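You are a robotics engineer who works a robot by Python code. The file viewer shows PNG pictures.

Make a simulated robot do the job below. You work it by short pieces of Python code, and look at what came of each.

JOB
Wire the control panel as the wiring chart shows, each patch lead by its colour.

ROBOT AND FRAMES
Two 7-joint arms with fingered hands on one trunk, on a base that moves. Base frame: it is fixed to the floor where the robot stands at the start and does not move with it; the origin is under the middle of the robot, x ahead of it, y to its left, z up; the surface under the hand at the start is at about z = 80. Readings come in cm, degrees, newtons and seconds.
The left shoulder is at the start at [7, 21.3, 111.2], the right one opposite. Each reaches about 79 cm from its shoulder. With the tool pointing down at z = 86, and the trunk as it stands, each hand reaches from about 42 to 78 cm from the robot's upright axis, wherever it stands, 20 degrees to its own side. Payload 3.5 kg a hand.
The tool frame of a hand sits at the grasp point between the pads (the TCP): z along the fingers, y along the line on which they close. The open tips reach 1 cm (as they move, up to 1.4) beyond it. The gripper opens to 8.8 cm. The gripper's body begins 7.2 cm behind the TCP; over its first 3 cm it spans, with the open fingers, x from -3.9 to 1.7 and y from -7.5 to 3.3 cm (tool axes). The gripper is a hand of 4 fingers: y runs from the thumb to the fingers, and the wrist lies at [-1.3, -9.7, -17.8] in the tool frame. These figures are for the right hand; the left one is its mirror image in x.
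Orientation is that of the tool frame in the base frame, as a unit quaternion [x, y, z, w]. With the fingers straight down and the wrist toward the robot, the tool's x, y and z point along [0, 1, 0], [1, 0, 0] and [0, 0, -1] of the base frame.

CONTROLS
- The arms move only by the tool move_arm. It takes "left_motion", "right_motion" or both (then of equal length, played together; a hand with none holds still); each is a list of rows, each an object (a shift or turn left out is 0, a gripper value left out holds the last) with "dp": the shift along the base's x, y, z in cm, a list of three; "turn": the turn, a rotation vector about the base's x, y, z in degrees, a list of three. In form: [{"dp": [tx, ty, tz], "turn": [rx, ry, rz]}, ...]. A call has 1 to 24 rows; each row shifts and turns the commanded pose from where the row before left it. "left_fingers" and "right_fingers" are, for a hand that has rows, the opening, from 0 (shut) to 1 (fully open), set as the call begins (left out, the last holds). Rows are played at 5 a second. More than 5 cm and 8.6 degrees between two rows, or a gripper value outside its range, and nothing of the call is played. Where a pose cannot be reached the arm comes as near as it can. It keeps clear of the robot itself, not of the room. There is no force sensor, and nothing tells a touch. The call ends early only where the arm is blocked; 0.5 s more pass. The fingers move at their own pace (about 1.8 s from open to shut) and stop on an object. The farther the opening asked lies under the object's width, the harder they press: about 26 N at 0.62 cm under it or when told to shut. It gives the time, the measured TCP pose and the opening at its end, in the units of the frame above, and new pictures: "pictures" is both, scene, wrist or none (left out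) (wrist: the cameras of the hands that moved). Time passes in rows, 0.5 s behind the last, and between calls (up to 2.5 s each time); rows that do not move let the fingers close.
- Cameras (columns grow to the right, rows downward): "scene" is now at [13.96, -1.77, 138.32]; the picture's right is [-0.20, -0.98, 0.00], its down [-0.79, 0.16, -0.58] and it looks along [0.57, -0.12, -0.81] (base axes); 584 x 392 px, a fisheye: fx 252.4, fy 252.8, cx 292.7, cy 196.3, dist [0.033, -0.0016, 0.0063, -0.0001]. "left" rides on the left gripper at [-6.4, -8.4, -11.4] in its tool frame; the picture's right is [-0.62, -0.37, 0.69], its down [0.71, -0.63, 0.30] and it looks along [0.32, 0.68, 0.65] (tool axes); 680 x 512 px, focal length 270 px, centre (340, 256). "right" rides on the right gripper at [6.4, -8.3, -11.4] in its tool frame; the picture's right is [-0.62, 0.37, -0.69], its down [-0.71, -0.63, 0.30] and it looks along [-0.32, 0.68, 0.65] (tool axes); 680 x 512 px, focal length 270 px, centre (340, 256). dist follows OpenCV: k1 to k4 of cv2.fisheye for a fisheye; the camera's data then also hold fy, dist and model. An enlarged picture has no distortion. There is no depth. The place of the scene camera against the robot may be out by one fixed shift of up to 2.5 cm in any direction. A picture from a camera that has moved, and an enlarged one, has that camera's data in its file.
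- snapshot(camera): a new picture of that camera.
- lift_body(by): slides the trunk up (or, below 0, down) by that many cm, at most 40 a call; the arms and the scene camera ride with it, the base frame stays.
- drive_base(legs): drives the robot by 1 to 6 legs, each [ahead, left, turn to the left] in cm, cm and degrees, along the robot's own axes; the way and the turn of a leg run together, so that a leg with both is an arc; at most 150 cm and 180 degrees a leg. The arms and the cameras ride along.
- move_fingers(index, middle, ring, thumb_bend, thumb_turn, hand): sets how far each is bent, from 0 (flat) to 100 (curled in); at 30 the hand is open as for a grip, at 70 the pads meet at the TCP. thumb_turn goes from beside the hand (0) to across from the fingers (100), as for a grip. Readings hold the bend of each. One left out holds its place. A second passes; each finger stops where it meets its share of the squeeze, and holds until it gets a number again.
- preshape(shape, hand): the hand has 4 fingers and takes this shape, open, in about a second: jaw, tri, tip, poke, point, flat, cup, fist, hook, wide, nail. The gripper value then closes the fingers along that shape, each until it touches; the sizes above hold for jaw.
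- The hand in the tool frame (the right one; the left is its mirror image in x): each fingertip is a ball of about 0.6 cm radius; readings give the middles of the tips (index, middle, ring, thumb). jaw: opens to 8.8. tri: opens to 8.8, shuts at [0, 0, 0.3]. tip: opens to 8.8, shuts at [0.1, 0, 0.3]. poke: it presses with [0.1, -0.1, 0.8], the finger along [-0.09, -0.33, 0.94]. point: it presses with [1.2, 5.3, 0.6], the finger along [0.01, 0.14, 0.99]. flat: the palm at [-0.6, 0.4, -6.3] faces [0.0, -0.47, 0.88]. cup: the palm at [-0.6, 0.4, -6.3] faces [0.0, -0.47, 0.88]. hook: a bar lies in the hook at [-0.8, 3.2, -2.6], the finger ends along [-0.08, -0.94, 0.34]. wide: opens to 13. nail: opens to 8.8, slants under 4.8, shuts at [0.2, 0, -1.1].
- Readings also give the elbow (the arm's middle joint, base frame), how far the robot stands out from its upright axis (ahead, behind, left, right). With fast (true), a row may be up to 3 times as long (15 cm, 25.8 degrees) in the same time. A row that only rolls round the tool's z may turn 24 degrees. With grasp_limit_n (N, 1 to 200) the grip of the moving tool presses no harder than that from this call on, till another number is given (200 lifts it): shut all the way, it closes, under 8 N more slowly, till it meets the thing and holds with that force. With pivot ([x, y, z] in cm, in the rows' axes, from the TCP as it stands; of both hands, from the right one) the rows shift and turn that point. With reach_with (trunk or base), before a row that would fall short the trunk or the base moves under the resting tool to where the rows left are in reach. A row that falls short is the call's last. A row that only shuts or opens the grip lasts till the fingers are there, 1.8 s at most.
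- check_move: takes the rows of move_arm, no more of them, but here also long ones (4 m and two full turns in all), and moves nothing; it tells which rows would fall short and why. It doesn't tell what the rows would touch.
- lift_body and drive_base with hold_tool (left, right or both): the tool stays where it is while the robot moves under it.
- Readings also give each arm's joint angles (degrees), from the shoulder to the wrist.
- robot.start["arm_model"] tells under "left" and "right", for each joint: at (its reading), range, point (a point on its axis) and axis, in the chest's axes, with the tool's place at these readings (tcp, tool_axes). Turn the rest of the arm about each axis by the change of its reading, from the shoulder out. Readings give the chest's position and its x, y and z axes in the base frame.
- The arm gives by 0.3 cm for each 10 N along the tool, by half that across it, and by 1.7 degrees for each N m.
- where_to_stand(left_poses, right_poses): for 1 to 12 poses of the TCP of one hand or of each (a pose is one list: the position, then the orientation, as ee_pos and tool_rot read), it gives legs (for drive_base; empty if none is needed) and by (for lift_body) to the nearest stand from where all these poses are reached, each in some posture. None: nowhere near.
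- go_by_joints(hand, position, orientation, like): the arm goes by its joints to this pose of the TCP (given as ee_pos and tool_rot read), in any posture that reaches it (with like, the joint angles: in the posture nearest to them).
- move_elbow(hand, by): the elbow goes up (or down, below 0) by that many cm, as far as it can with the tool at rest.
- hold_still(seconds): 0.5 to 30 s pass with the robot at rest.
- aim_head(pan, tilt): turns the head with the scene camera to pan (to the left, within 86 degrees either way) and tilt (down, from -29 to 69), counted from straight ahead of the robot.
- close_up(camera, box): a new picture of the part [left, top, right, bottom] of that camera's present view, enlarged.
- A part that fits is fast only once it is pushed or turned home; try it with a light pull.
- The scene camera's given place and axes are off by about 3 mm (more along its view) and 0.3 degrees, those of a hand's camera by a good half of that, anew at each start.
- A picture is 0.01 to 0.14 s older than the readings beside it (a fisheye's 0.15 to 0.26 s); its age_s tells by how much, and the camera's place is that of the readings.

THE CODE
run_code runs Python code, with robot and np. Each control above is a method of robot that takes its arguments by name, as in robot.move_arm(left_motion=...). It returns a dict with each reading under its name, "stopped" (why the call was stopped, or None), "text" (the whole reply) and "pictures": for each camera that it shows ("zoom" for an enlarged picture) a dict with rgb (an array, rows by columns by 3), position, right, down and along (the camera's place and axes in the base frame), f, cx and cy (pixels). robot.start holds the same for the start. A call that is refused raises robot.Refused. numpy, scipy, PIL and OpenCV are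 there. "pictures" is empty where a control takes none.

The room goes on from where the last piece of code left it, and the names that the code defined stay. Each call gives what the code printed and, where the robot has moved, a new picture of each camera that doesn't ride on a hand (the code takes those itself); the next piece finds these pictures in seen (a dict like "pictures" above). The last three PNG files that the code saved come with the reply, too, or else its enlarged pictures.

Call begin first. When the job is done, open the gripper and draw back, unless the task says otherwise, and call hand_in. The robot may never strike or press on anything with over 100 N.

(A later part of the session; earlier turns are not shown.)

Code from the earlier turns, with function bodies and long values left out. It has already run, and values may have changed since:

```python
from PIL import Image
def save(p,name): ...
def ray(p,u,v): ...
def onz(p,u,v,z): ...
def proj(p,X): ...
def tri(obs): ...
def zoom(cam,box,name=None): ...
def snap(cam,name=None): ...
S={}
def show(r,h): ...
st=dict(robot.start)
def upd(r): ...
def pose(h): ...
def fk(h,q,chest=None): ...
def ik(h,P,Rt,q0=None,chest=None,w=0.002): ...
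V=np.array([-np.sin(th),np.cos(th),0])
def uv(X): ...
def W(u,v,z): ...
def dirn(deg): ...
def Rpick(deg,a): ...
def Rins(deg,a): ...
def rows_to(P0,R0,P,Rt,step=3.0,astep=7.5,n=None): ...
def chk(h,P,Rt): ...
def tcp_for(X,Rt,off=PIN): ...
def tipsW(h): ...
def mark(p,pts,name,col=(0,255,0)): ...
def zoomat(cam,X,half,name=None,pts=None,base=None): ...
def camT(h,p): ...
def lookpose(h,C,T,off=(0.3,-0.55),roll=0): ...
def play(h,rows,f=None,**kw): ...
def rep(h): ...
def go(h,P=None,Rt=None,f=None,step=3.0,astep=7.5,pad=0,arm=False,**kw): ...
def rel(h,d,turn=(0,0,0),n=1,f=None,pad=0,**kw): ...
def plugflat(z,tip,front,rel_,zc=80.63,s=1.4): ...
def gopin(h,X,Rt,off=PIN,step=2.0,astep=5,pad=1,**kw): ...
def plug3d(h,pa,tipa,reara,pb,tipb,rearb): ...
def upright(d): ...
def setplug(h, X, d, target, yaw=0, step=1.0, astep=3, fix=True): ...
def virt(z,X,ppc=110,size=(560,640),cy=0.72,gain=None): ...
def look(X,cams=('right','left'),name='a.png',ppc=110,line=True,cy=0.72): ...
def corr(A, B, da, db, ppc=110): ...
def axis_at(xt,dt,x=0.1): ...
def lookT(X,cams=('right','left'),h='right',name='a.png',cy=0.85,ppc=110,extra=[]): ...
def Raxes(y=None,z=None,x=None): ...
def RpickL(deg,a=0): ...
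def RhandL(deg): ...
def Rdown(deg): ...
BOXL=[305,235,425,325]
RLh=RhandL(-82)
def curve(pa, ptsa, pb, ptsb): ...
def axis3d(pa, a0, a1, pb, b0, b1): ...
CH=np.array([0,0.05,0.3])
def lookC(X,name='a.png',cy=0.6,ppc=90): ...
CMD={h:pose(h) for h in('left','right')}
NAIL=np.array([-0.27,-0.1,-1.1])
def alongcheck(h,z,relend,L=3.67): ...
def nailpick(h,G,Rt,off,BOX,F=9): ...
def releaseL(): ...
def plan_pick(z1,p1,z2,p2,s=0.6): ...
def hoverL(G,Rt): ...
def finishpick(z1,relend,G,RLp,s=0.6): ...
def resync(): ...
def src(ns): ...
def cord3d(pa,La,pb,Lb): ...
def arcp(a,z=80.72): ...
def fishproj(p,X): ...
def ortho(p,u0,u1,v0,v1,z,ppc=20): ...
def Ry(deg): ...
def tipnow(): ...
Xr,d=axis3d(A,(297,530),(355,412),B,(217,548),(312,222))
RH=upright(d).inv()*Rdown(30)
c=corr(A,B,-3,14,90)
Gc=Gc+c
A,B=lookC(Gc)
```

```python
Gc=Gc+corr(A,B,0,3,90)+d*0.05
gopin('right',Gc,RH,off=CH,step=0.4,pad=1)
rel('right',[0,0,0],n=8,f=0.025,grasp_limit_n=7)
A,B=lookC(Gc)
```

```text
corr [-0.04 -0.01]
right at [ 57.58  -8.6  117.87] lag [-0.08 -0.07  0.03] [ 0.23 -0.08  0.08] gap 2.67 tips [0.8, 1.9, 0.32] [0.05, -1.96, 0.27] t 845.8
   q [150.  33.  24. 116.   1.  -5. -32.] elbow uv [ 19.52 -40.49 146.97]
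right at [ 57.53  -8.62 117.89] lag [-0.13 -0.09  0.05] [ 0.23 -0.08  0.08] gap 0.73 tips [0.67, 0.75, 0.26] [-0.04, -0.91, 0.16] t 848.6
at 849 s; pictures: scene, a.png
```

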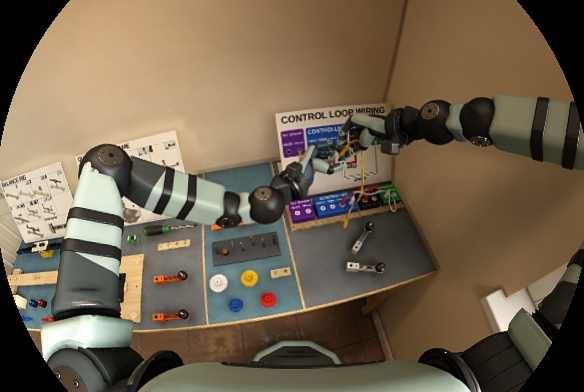

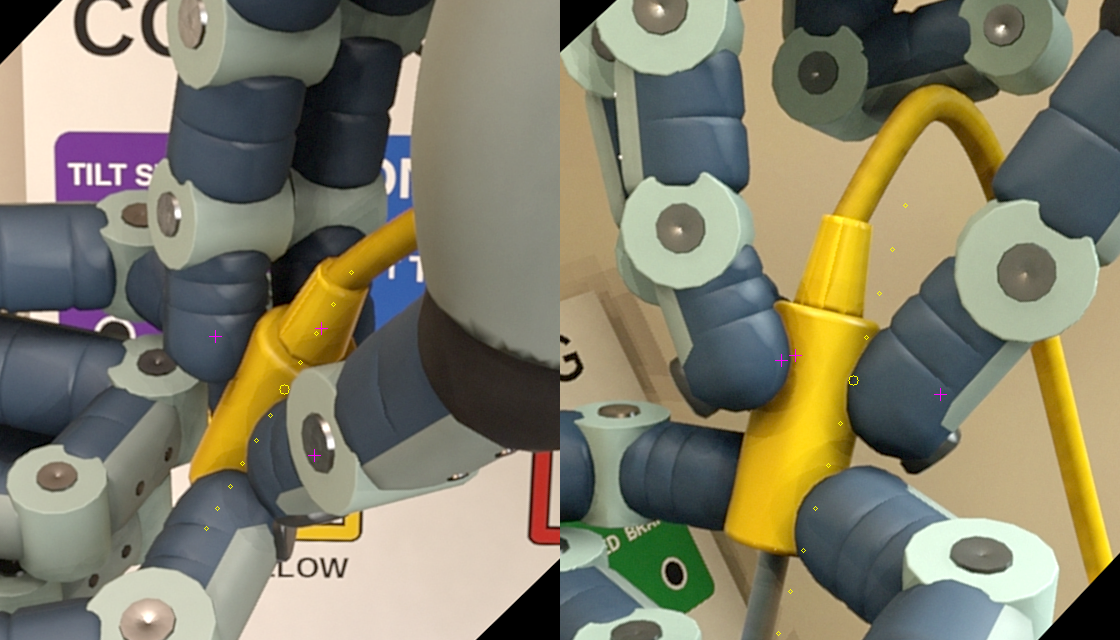

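```python
releaseL()
A,B=look(CMD['right'][0]+CMD['right'][1].apply([0,0,3.5]),cy=0.85,ppc=100,line=False)
q,e,el=ik('left',tcp_for(W(53,-22,92.5),RLh,NAIL),RLh);print(np.round(q),e)
```

```text
left at [ 58.05  -8.89 115.85] lag [0.3  0.17 0.12] [-0.24  0.21 -0.08] gap 3.02 tips [-0.22, 2.14, -1.05] [-0.12, -2.19, -1.14] t 850.8
left at [ 57.74  -7.55 114.96] lag [0.19 0.02 0.03] [-0.36  0.2  -0.09] gap 3.02 tips [-0.22, 2.14, -1.05] [-0.12, -2.19, -1.14] t 851.7
left at [ 57.21  -2.54 115.02] lag [0.36 0.08 0.09] [-0.36  0.2   0.03] gap 3.02 tips [-0.22, 2.14, -1.05] [-0.12, -2.19, -1.14] t 852.8
[ 60.   4.  41.  63. -61.  23.  -9.] 0.002231175848017923
at 853 s; pictures: scene, a.png
```

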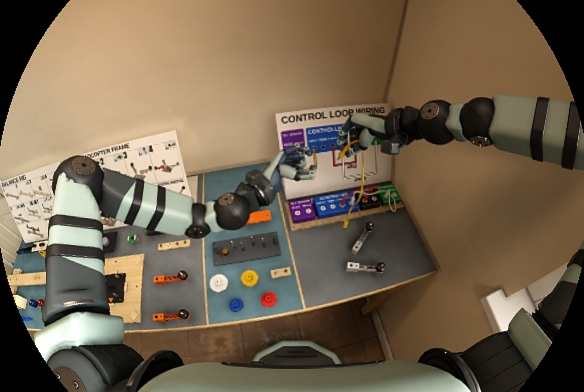

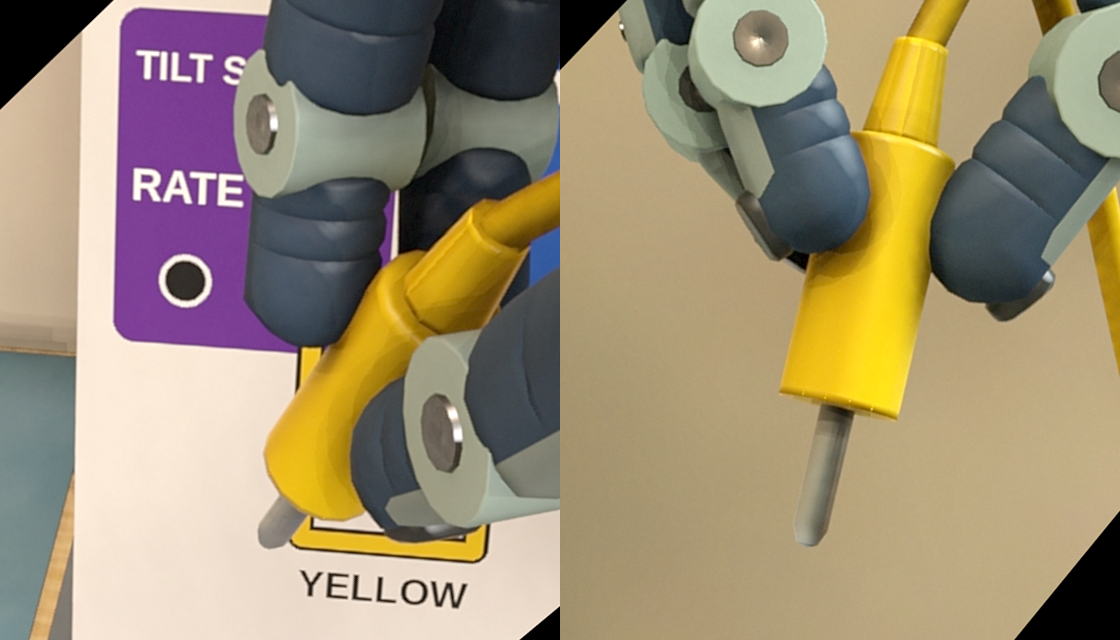

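```python
X,d,xt,dt=plug3d('right',A,(268,542),(497,228),B,(248,543),(363,44))
TIPW=xt.copy()
R0_=pose('right')[1];Rup=upright(d)*R0_
yv=Rup.apply([0,1,0]);yaw0=np.degrees(np.arctan2(yv[1],yv[0]));print(yaw0,Rup.apply([0,0,1]))
gopin('left',W(53,-10,108),RLh,off=NAIL,step=2.5,pad=0)
gopin('left',W(52,-14,93),RLh,off=NAIL,step=2.5,pad=0)
gopin('right',W(55.5,-18,120),Ry(32),off=TIPW,step=0.6,astep=2,pad=1)
upd(robot.hold_still(seconds=20))
z2=snap('left','b.png');z3=zoomat('scene',W(53,-20,95),45,'a.png');z1=snap('right','c.png')
```

```text
tip [ 58.    -7.13 114.51] uv [ 55.17 -19.28 114.51] [0.11, 0.11] dir [ 0.    0.39 -0.92] tilt 23.1 cond 0.74 | tool tip [0.01 0.3  3.7 ] dir [ 0.06 -0.02  1.  ] a 86.4
30.717171873502952 [ 0.05 -0.04 -1.  ]
left at [ 54.44   0.58 107.84] lag [0.27 0.18 0.11] [-0.36  0.2   0.03] gap 3.02 tips [-0.22, 2.14, -1.05] [-0.12, -2.19, -1.14] t 853.9
   q [ 88.  33.  35. 114. -63.  24. -23.] elbow uv [ 45.74  27.92 122.9 ]
left at [54.29 -3.74 92.86] lag [ 0.25 -0.02  0.13] [-0.36  0.2  -0.09] gap 3.02 tips [-0.22, 2.14, -1.05] [-0.12, -2.19, -1.14] t 855.9
   q [ 62.  17.  39.  79. -69.  19. -18.] elbow uv [ 42.63  20.85 110.77]
right at [ 57.65  -5.73 123.8 ] lag [0.03 0.09 0.12] [ 0.23 -0.16 -0.01] gap 0.68 tips [0.67, 0.75, 0.26] [0.02, -1.0, 0.19] t 858.8
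   q [160.  12.  30. 106.  15. -21. -26.] elbow uv [ 19.55 -29.37 152.73]
at 879 s; pictures: scene, b.png, a.png, c.png
```

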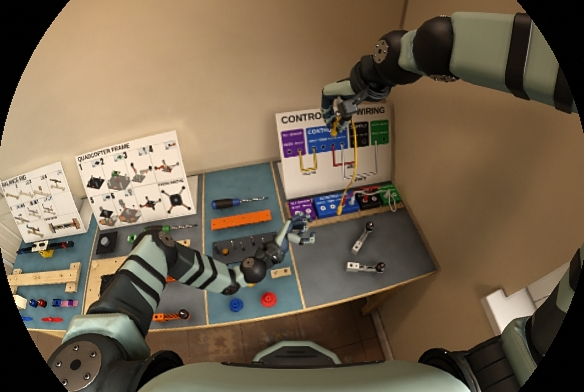

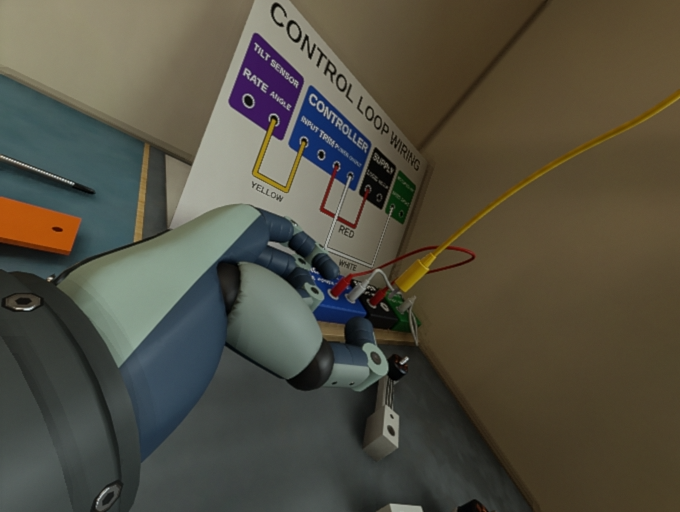

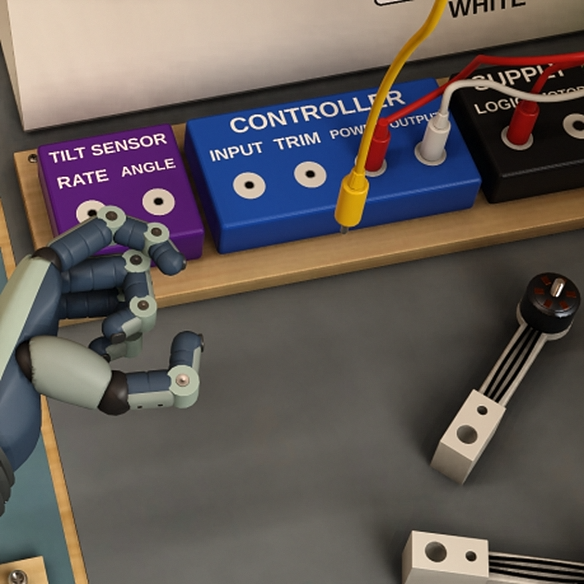

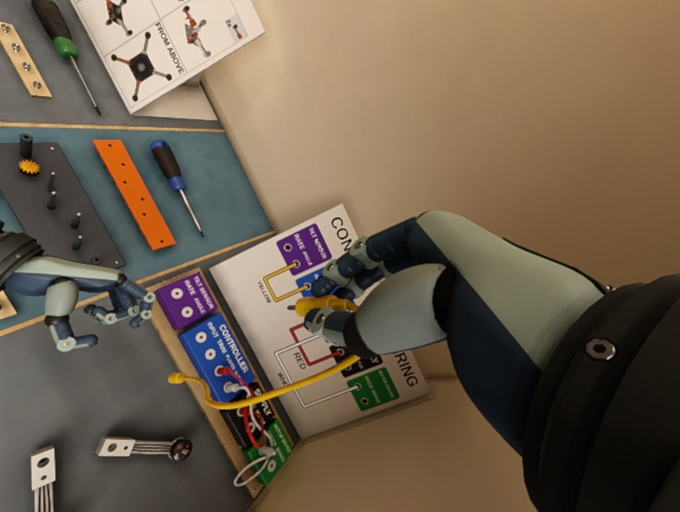

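```python
X,e=tri([(z1,181,378),(z2,431,258)]);print(uv(X),e)
Xh=X-[0,0,2.5]
z1=zoomat('right',Xh,42,'a.png');z2=zoomat('left',Xh,50,'b.png')
```

```text
[ 54.95 -22.4   96.85] [0.17, 0.17]
at 879 s; pictures: a.png, b.png
```

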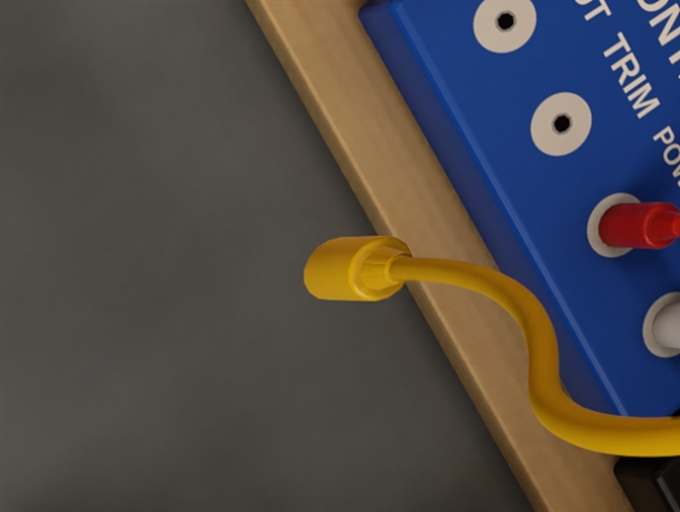

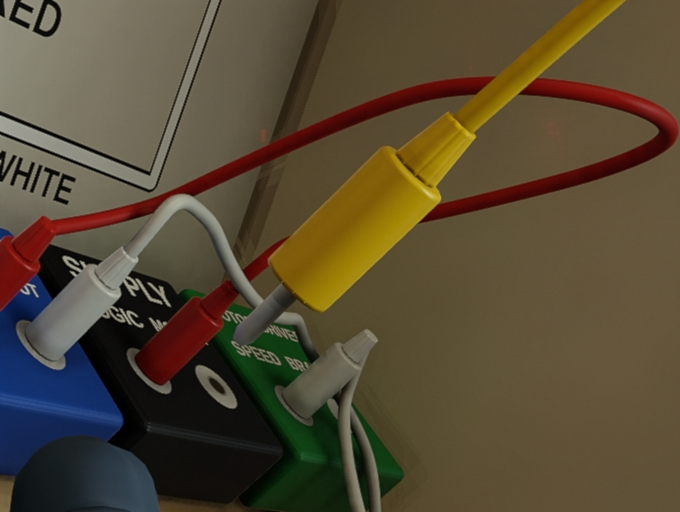

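```python
X,e=tri([(z1,398,268),(z2,462,124)]);print(uv(X),e)
Gh=X-[0,0,3.12];zL=RLh.apply([0,0,1])
lagL=pose('left')[0]-CMD['left'][0];print(lagL)
gopin('left',Gh-zL*2.3-lagL,RLh,off=NAIL,step=1.2,pad=1,f=0.33)
T=tipsW('left')
z1=zoomat('right',Gh,42,'a.png',[Gh,T[0],T[3]]);z2=zoomat('left',Gh,55,'b.png',[Gh,T[0],T[3]])
```

```text
[ 55.09 -22.52  97.11] [0.16, 0.16]
[0.14 0.13 0.15]
left at [58.61 -9.21 93.72] lag [0.2  0.04 0.15] [-0.36  0.2  -0.09] gap 3.02 tips [-0.22, 2.14, -1.05] [-0.12, -2.19, -1.14] t 880.5
   q [ 62.   9.  44.  66. -59.  20.  -9.] elbow uv [ 42.44  16.03 110.93]
at 881 s; pictures: scene, a.png, b.png
```

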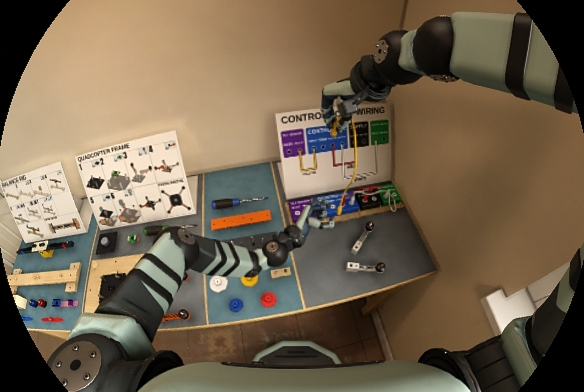

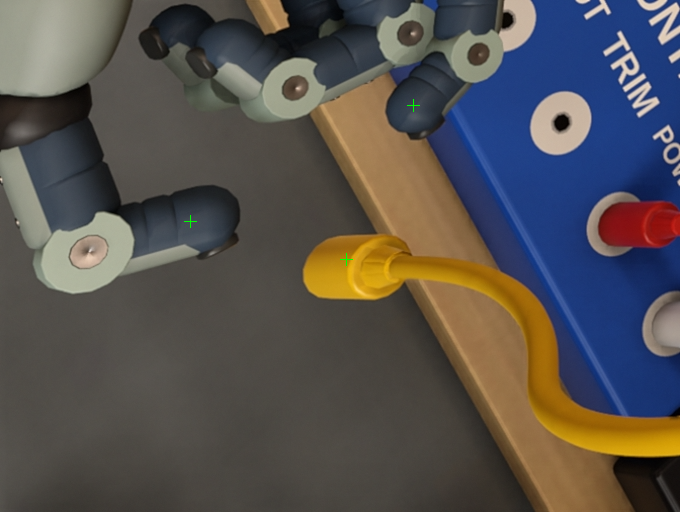

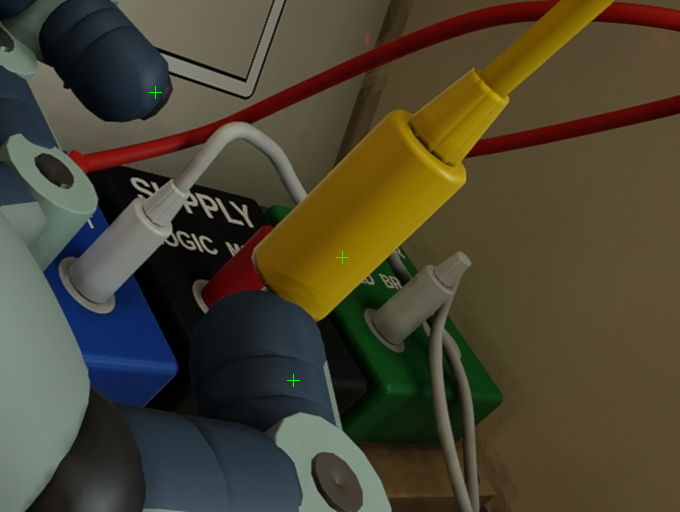

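```python
yL=RLh.apply([0,1,0])
rel('left',zL*2.15-yL*0.4+[0,0,-0.12],n=3,pad=2)
z1=zoomat('right',Gh,42,'a.png');z2=zoom('left',BOXL,'b.png')
```

```text
left at [ 58.63 -11.47  93.54] lag [ 0.32 -0.04  0.09] [-0.36  0.2   0.03] gap 3.02 tips [-0.22, 2.14, -1.05] [-0.12, -2.19, -1.14] t 881.8
at 882 s; pictures: scene, a.png, b.png
```

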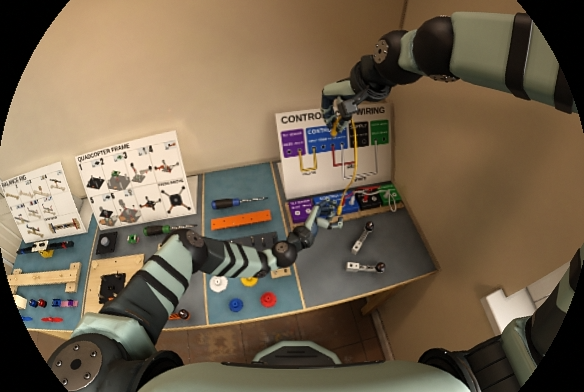

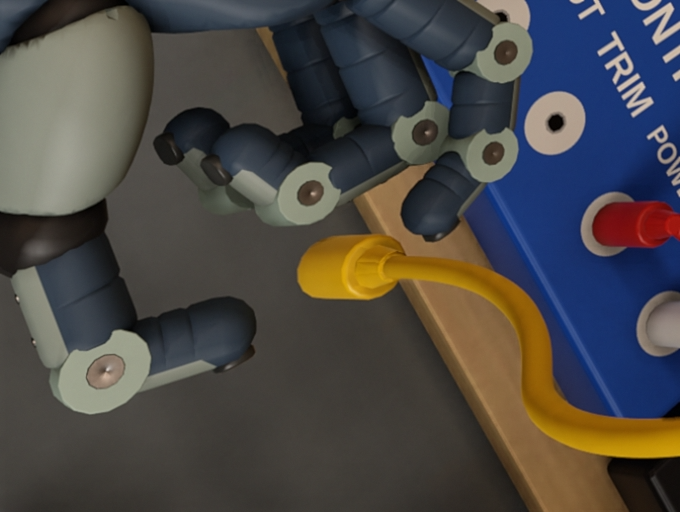

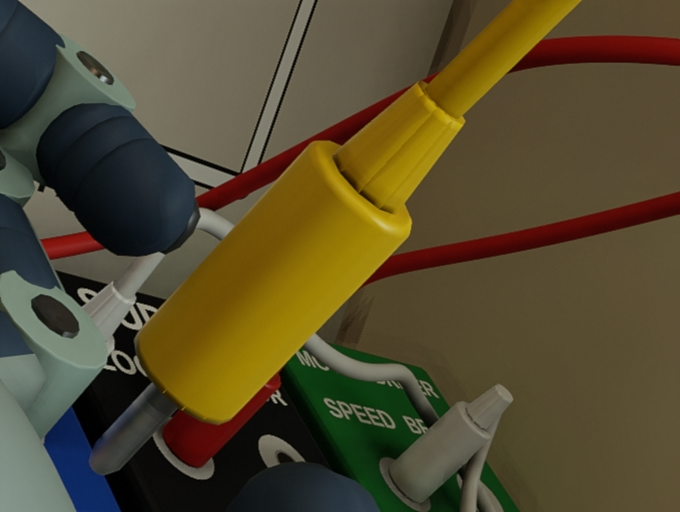

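```python
rel('left',[0,0,0],n=9,f=0.0,grasp_limit_n=5)
rel('left',[0,0,0],n=3,f=0.0,grasp_limit_n=9)
z1=zoomat('right',Gh,42,'a.png');z2=zoom('left',BOXL,'b.png')
```

```text
left at [ 58.62 -11.48  93.55] lag [ 0.31 -0.05  0.1 ] [-0.36  0.2  -0.09] gap 0.58 tips [-0.33, 0.62, -1.03] [-0.21, -1.37, -1.18] t 884.6
left at [ 58.61 -11.48  93.54] lag [ 0.3  -0.05  0.09] [-0.36  0.2  -0.09] gap 0.43 tips [-0.6, 0.52, -0.96] [-0.16, -1.21, -1.17] t 885.3
at 885 s; pictures: scene, a.png, b.png
```

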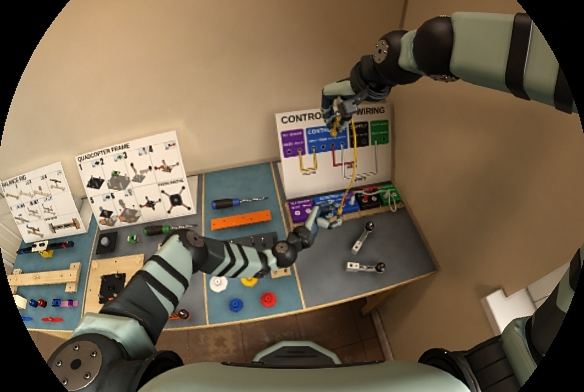

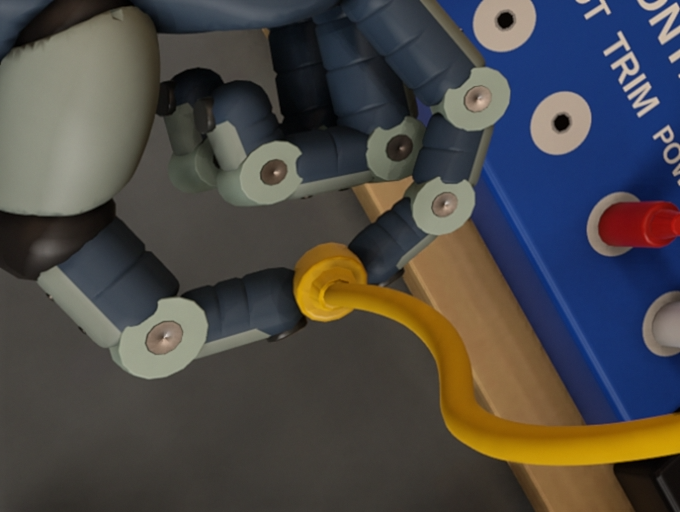

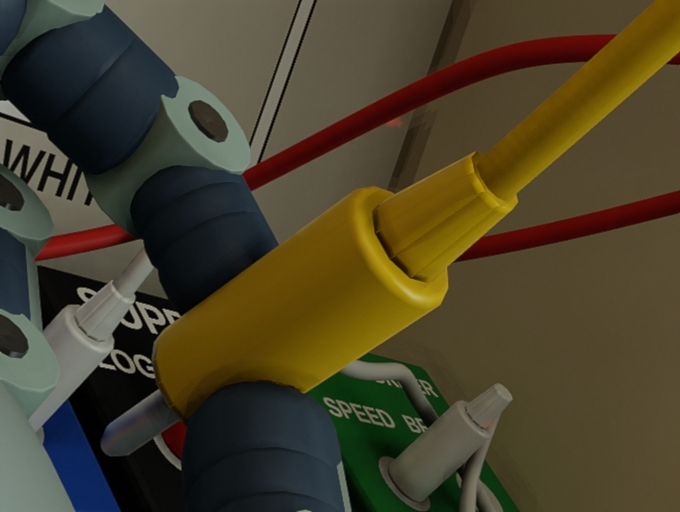

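```python
rel('left',[0,0,0],n=6,f=0.2,grasp_limit_n=4)
upd(robot.hold_still(seconds=15))
ims=[zoomat('right',Gh,42)['rgb'],zoom('left',BOXL)['rgb']]
Image.fromarray(np.hstack(ims)).save('a.png');print(st['left_fingertips'])
```

```text
left at [ 58.61 -11.48  93.54] lag [ 0.3  -0.05  0.09] [-0.36  0.2  -0.09] gap 1.86 tips [-0.18, 1.53, -1.01] [-0.25, -1.62, -1.11] t 887.5
[[-0.18, 1.53, -1.01], [0.74, -0.31, -4.01], [2.21, -0.65, -4.8], [-0.25, -1.62, -1.11]]
at 903 s; pictures: scene, a.png
```

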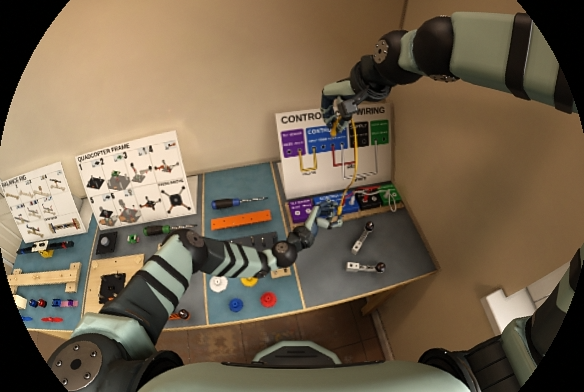

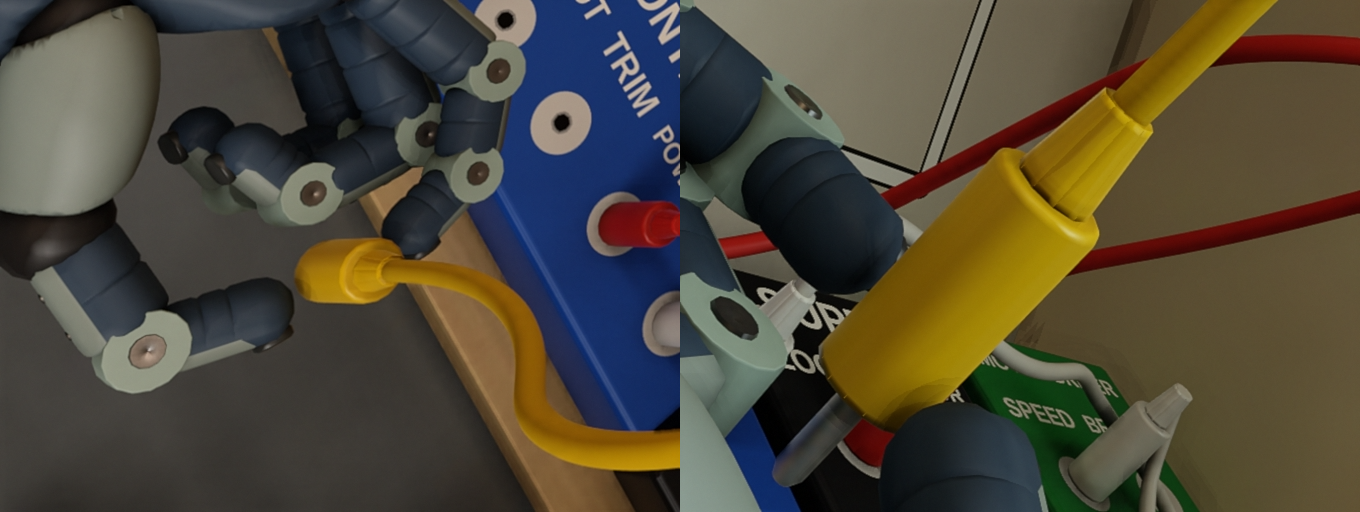

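```python
rel('left',yL*0.15,n=1,pad=1)
rel('left',[0,0,0],n=8,f=0.0,grasp_limit_n=5.5)
upd(robot.hold_still(seconds=2));print(st['left_fingertips'],st['left_finger_gap'])
ims=[zoomat('right',Gh,42)['rgb'],zoom('left',BOXL)['rgb']]
Image.fromarray(np.hstack(ims)).save('a.png')
```

```text
left at [ 58.59 -11.39  93.62] lag [0.13 0.02 0.17] [-0.36  0.2   0.03] gap 1.86 tips [-0.18, 1.53, -1.01] [-0.25, -1.62, -1.11] t 903.0
left at [ 58.59 -11.38  93.62] lag [0.13 0.03 0.17] [-0.36  0.2  -0.09] gap 0.82 tips [-0.3, 0.8, -1.13] [-0.24, -1.2, -1.23] t 905.4
[[-0.3, 0.8, -1.13], [0.74, -0.1, -4.84], [2.14, -0.43, -5.4], [-0.24, -1.2, -1.23]] 0.82
at 907 s; pictures: scene, a.png
```

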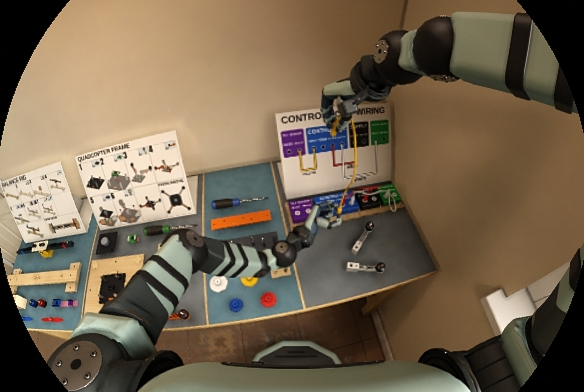

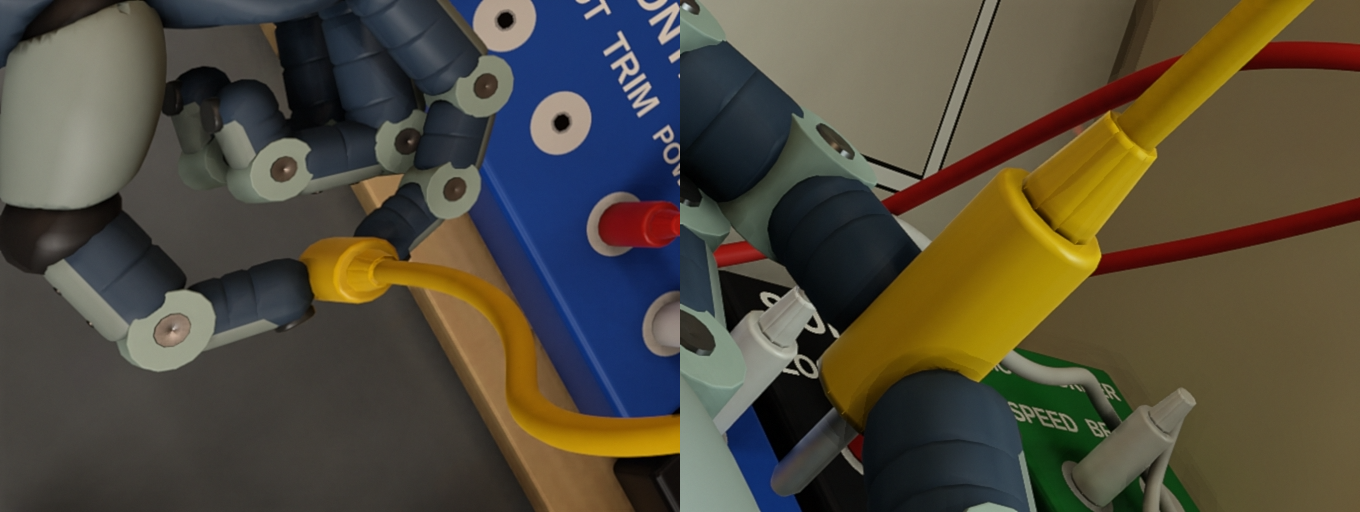

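```python
gopin('right',W(57,-22,113),Ry(32),off=TIPW,step=1.0,pad=0)
gopin('left',W(54,-12,95),RLh,off=NAIL,step=1.2,pad=0)
z3=zoomat('scene',W(55,-20,103),70);ims=[z3['rgb']]
r=upd(robot.lift_body(by=-15,hold_tool='left'));print(r['stopped']);resync();rep('left');rep('right');print(st['chest position'])
z3=zoomat('scene',W(55,-20,93),70);ims.append(z3['rgb']);Image.fromarray(np.hstack(ims)).save('a.png');z2=snap('left','b.png')
```

```text
right at [ 60.04  -9.54 116.73] lag [ 0.1  -0.13  0.05] [ 0.23 -0.15  0.09] gap 0.89 tips [0.75, 0.78, 0.29] [0.02, -1.0, 0.19] t 909.6
   q [151.  15.  24. 107.  11. -12. -32.] elbow uv [ 22.86 -32.12 150.26]
left at [55.86 -1.21 94.91] lag [0.29 0.13 0.18] [-0.24  0.21  0.02] gap 0.63 tips [-0.28, 0.72, -0.93] [-0.31, -1.23, -1.31] t 911.9
   q [ 66.  22.  38.  83. -67.  17. -16.] elbow uv [ 43.5   23.1  112.71]
None
left at [55.86 -1.16 94.92] lag [0. 0. 0.] [0. 0. 0.] gap 0.71 tips [-0.28, 0.72, -0.93] [-0.31, -1.23, -1.31] t 914.7
right at [ 60.1   -9.37 101.76] lag [0. 0. 0.] [0. 0. 0.] gap 0.65 tips [0.75, 0.78, 0.29] [0.02, -1.0, 0.19] t 914.7
[6.2, 1.34, 111.52]
at 915 s; pictures: scene, a.png, b.png
```

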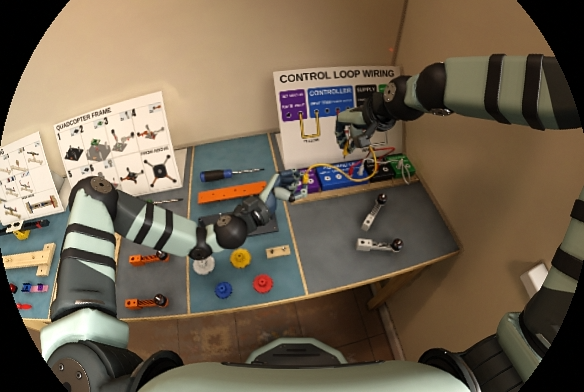

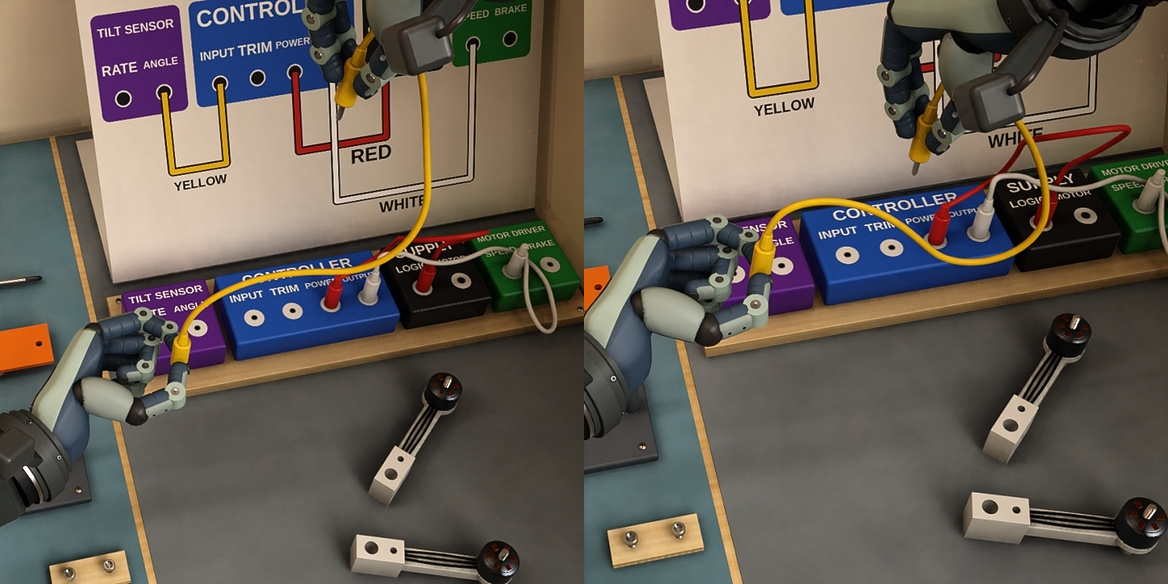

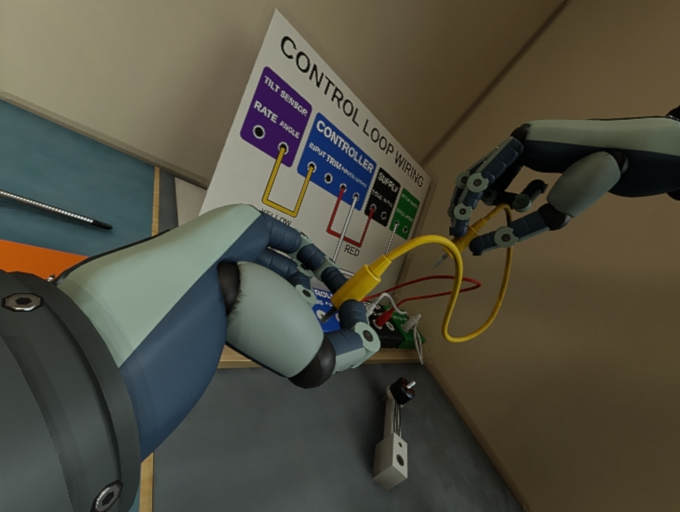

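```python
Hi=S['INPUT']+[0,0,0.1];print(uv(Hi))
for C_ in (W(48,0,96),W(50,1,95)):
  for off in ((0.5,-0.3),(0.2,-0.5)):
    P_,R_=lookpose('left',C_,Hi+[0,0,1.5],off=off);q,e,el=ik('left',P_,R_);print(uv(P_),R_.apply([0,0,1]),np.round(q),round(e,2))
PLo4,RLo4=lookpose('left',W(48,-1,97),Hi+[0,0,1.5],off=(0.5,-0.3))
gopin('left',PLo4+RLo4.apply(NAIL),RLo4,off=NAIL,step=1.2,astep=4,pad=0)
gopin('right',W(56.5,-22,90),Ry(32),off=TIPW,step=1.0,pad=1)
z3=zoomat('scene',W(57,-20,88),60,'a.png');z2=snap('left','b.png');z1=snap('right','c.png')
```

```text
[ 63.83 -21.49  84.08]
[61.17 -3.96 89.33] [ 0.38 -0.33 -0.86] [122.  22.  15. 116. -30.  38. -52.] 0.0
[59.6  -3.1  86.54] [ 0.17 -0.15 -0.97] [128.  10.  12. 113. -15.  24. -39.] 0.0
[62.9  -4.21 88.65] [ 0.37 -0.38 -0.85] [118.  22.  14. 109. -36.  30. -56.] 0.0
[61.45 -3.29 85.82] [ 0.17 -0.18 -0.97] [124.  12.  10. 107. -22.  18. -45.] 0.0
left at [60.53  8.54 89.91] lag [-0.09 -0.1   0.05] [ 0.17 -0.08 -0.18] gap 0.72 tips [-0.27, 0.79, -1.07] [-0.31, -1.23, -1.31] t 920.3
   q [125.  23.  20. 118. -18.  38. -47.] elbow uv [ 43.08  24.48 124.52]
right at [59.41 -9.44 93.54] lag [-0.04  0.08 -0.14] [-0.33  0.02  0.08] gap 0.65 tips [0.63, 0.89, 0.28] [0.02, -1.0, 0.19] t 922.5
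   q [142.  14.  22. 111.   9.   1. -34.] elbow uv [ 26.71 -32.6  132.17]
at 922 s; pictures: scene, a.png, b.png, c.png
```

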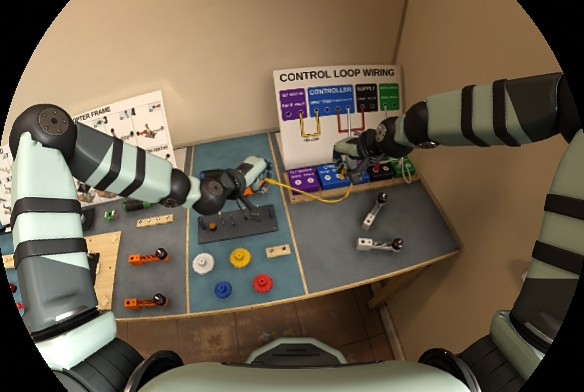

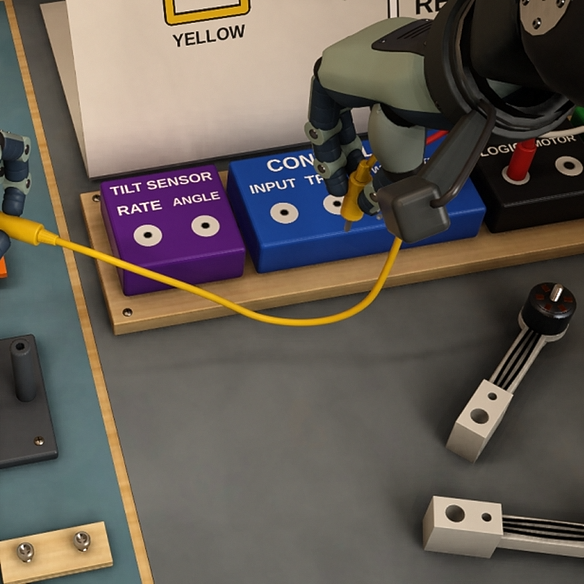

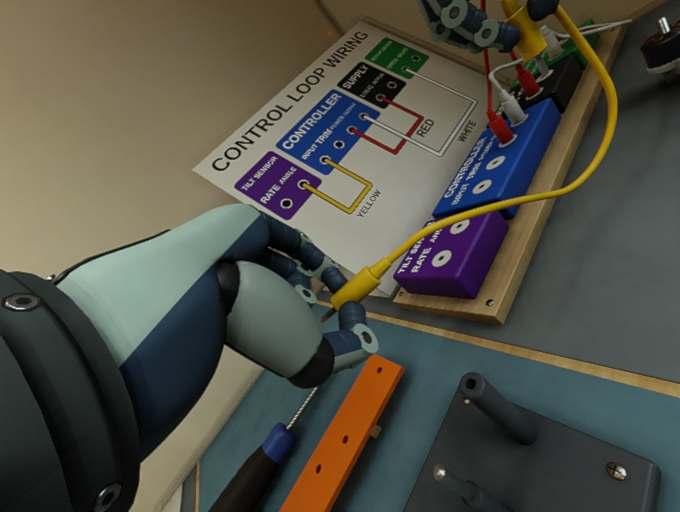

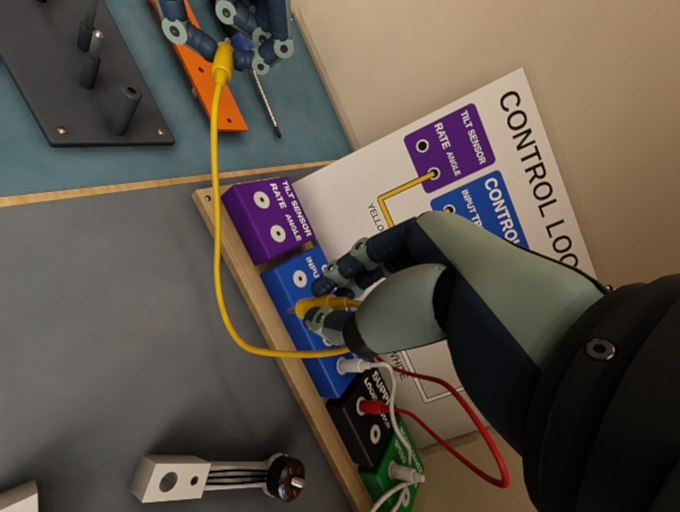

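```python
gopin('left',CMD['left'][0]+RLo4.apply(NAIL)-2*V,RLo4,off=NAIL,step=1.0,pad=0)
gopin('right',W(59.5,-22,86.3),Ry(38),off=TIPW,step=1.0,pad=0)
gopin('right',W(63.8,-21.5,85.3),Ry(40),off=TIPW,step=0.8,pad=1)
z2=zoomat('left',W(62,-21,86),100,'b.png')
A,B=look(Hi,cy=0.88,ppc=90)
```

```text
left at [60.98  6.43 89.69] lag [-0.07 -0.26 -0.17] [ 0.07  0.04 -0.05] gap 0.66 tips [-0.27, 0.79, -1.07] [-0.19, -1.19, -1.04] t 923.2
   q [124.  20.  23. 116. -15.  39. -43.] elbow uv [ 43.44  22.53 124.73]
right at [62.37 -9.09 89.78] lag [-0.01 -0.16 -0.2 ] [-0.34 -0.08  0.18] gap 0.65 tips [0.63, 0.89, 0.28] [0.02, -1.0, 0.19] t 924.7
   q [132.  13.  21. 102.   3.  -1. -43.] elbow uv [ 29.6  -32.61 128.55]
right at [66.43 -7.66 88.79] lag [-0.05 -0.12 -0.19] [-0.34  0.05 -0.18] gap 0.67 tips [0.63, 0.76, 0.33] [-0.14, -0.83, 0.14] t 926.9
   q [126.  10.  22.  89.   2.  -7. -43.] elbow uv [ 32.4  -31.53 125.94]
at 927 s; pictures: scene, b.png, a.png
```

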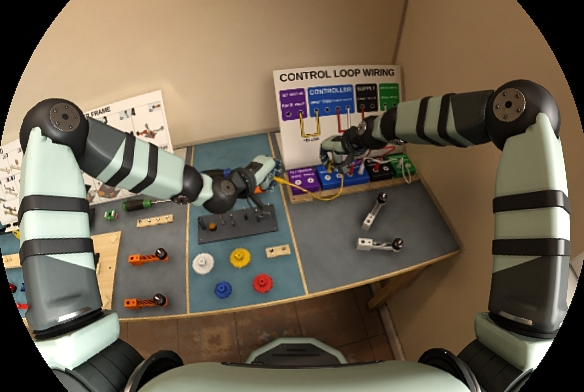

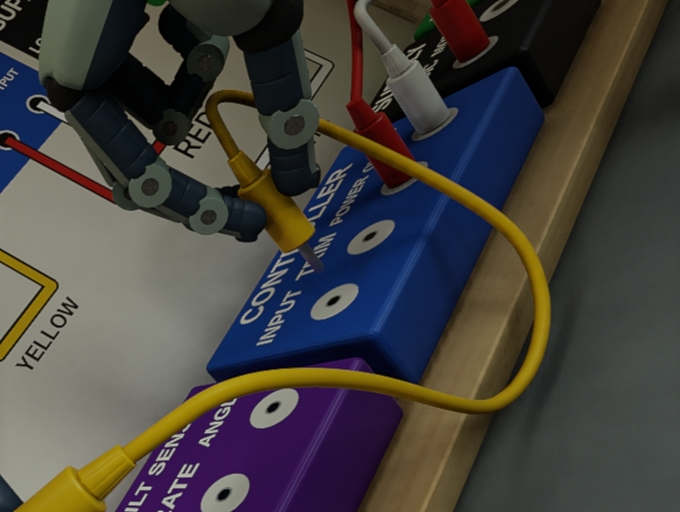

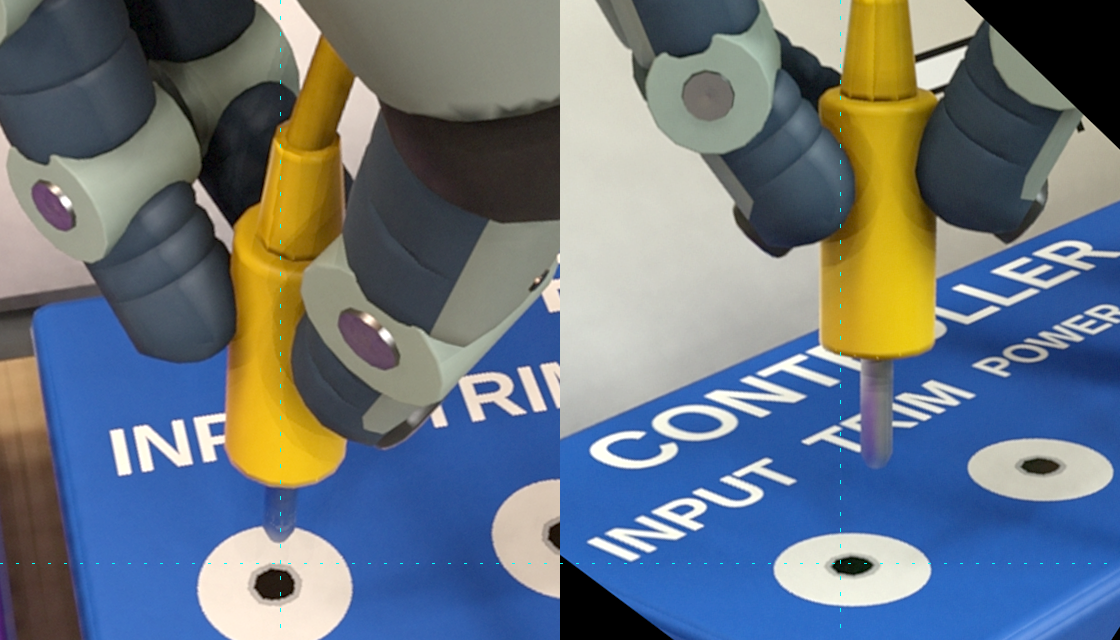

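```python
Hh,e=tri([(A,275,584),(B,292,566)]);print('hole',uv(Hh),e)
X,d,xt,dt=plug3d('right',A,(280,538),(311,137),B,(318,466),(323,0))
setplug('right',X,d,Hh+[0,0,0.35],step=0.4,astep=2)
RH=CMD['right'][1];xR=RH.apply([1,0,0]);yR=RH.apply([0,1,0])
A,B=look(Hh,cy=0.85,ppc=110)
```

```text
hole [ 63.51 -21.36  84.19] [0.03, 0.03]
tip [66.19 -7.45 85.54] uv [ 63.11 -21.32  85.54] [0.04, 0.04] dir [-0.06  0.05 -1.  ] tilt 4.6 cond 0.57 | tool tip [ 0.53 -0.1   3.22] dir [ 0.15 -0.03  0.99] a 81.7
right at [66.56 -7.41 87.97] lag [-0.12 -0.09 -0.04] [-0.16 -0.11 -0.19] gap 0.72 tips [0.65, 0.89, 0.32] [-0.03, -0.77, 0.25] t 929.9
   q [125.   8.  21.  90.   3.  -1. -44.] elbow uv [ 32.63 -30.42 125.75]
at 930 s; pictures: scene, a.png
```

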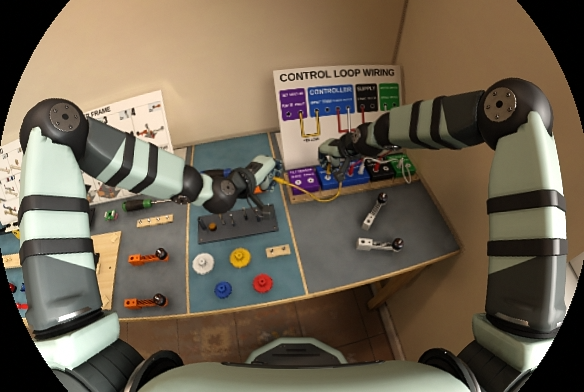

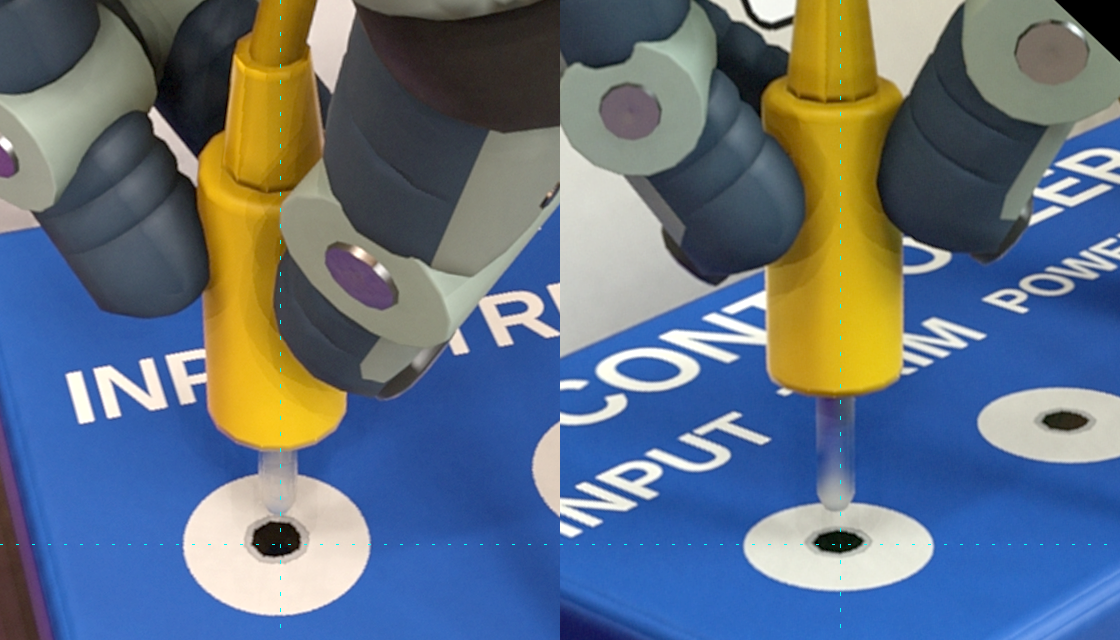

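```python
rel('right',[0,0,-0.45],n=2,pad=1)
rel('right',[0,0,-0.3],n=2,pad=1)
rel('right',[0,0,-0.3]-0.03*yR,n=2,pad=1)
A,B=look(Hh,cy=0.85,ppc=110)
```

```text
right at [66.7  -7.46 87.46] lag [ 0.02 -0.14 -0.1 ] [-0.22  0.05 -0.2 ] gap 0.8 tips [0.65, 0.89, 0.32] [0.06, -0.8, 0.14] t 931.0
right at [66.65 -7.52 87.21] lag [-0.03 -0.2  -0.05] [-0.07  0.11 -0.04] gap 0.66 tips [0.65, 0.89, 0.32] [0.06, -0.8, 0.14] t 932.1
right at [66.64 -7.4  87.02] lag [-0.02 -0.06  0.06] [-0.02 -0.04 -0.03] gap 0.66 tips [0.65, 0.89, 0.32] [0.08, -0.76, 0.2] t 933.2
at 933 s; pictures: scene, a.png
```

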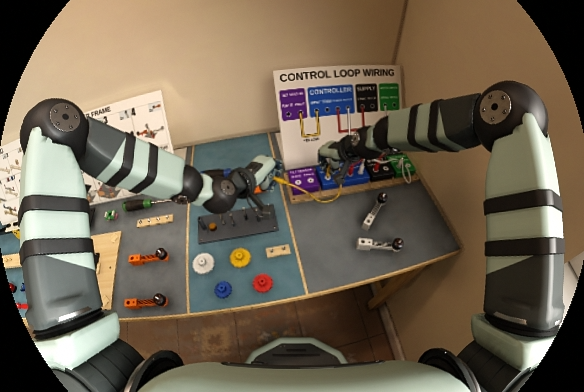

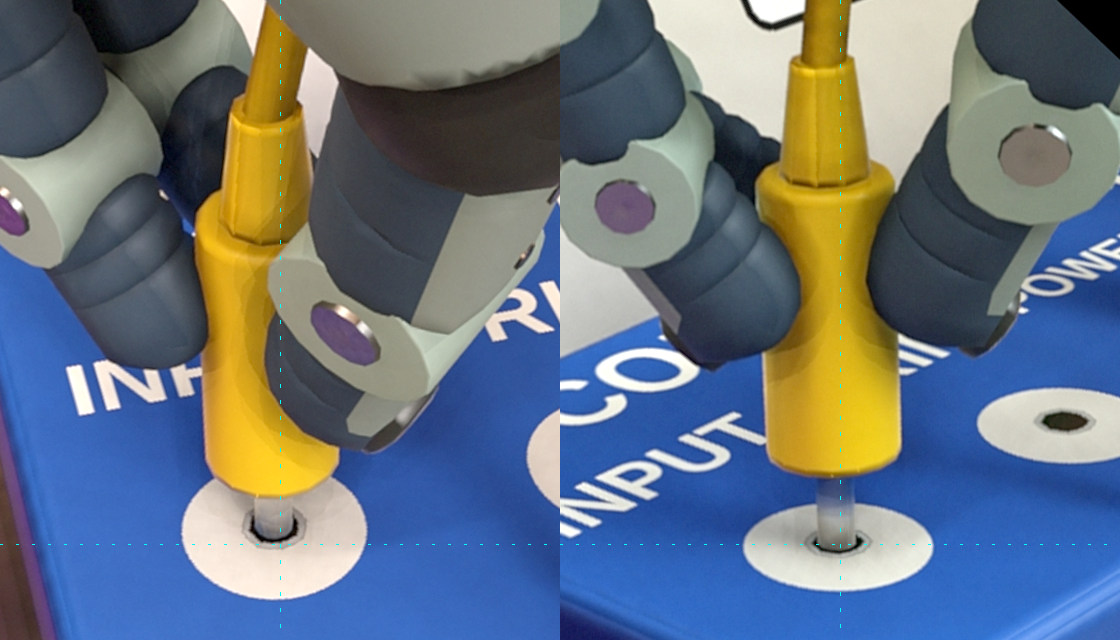

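```python
rel('right',corr(A,B,5,10)+[0,0,-0.3],n=2,pad=1)
rel('right',[0,0,-0.3]-0.04*yR,n=2,pad=1)
rel('right',[0,0,-0.35]-0.06*yR,n=2,pad=1,f=0.025,grasp_limit_n=8)
A,B=look(Hh,cy=0.85,ppc=110)
```

```text
corr [-0.1  -0.04]
right at [66.6  -7.5  86.77] lag [ 0.04 -0.12  0.11] [-0.02 -0.04 -0.03] gap 0.65 tips [0.65, 0.89, 0.32] [0.08, -0.76, 0.2] t 936.5
right at [66.66 -7.55 86.65] lag [ 0.13 -0.14  0.3 ] [-0.01 -0.31 -0.07] gap 0.65 tips [0.65, 0.89, 0.32] [0.08, -0.76, 0.2] t 937.2
right at [66.55 -7.45 86.4 ] lag [ 0.07 -0.    0.4 ] [ 0.09 -0.35 -0.06] gap 0.84 tips [0.82, 0.83, 0.26] [-0.03, -0.62, 0.16] t 937.9
at 938 s; pictures: scene, a.png
```

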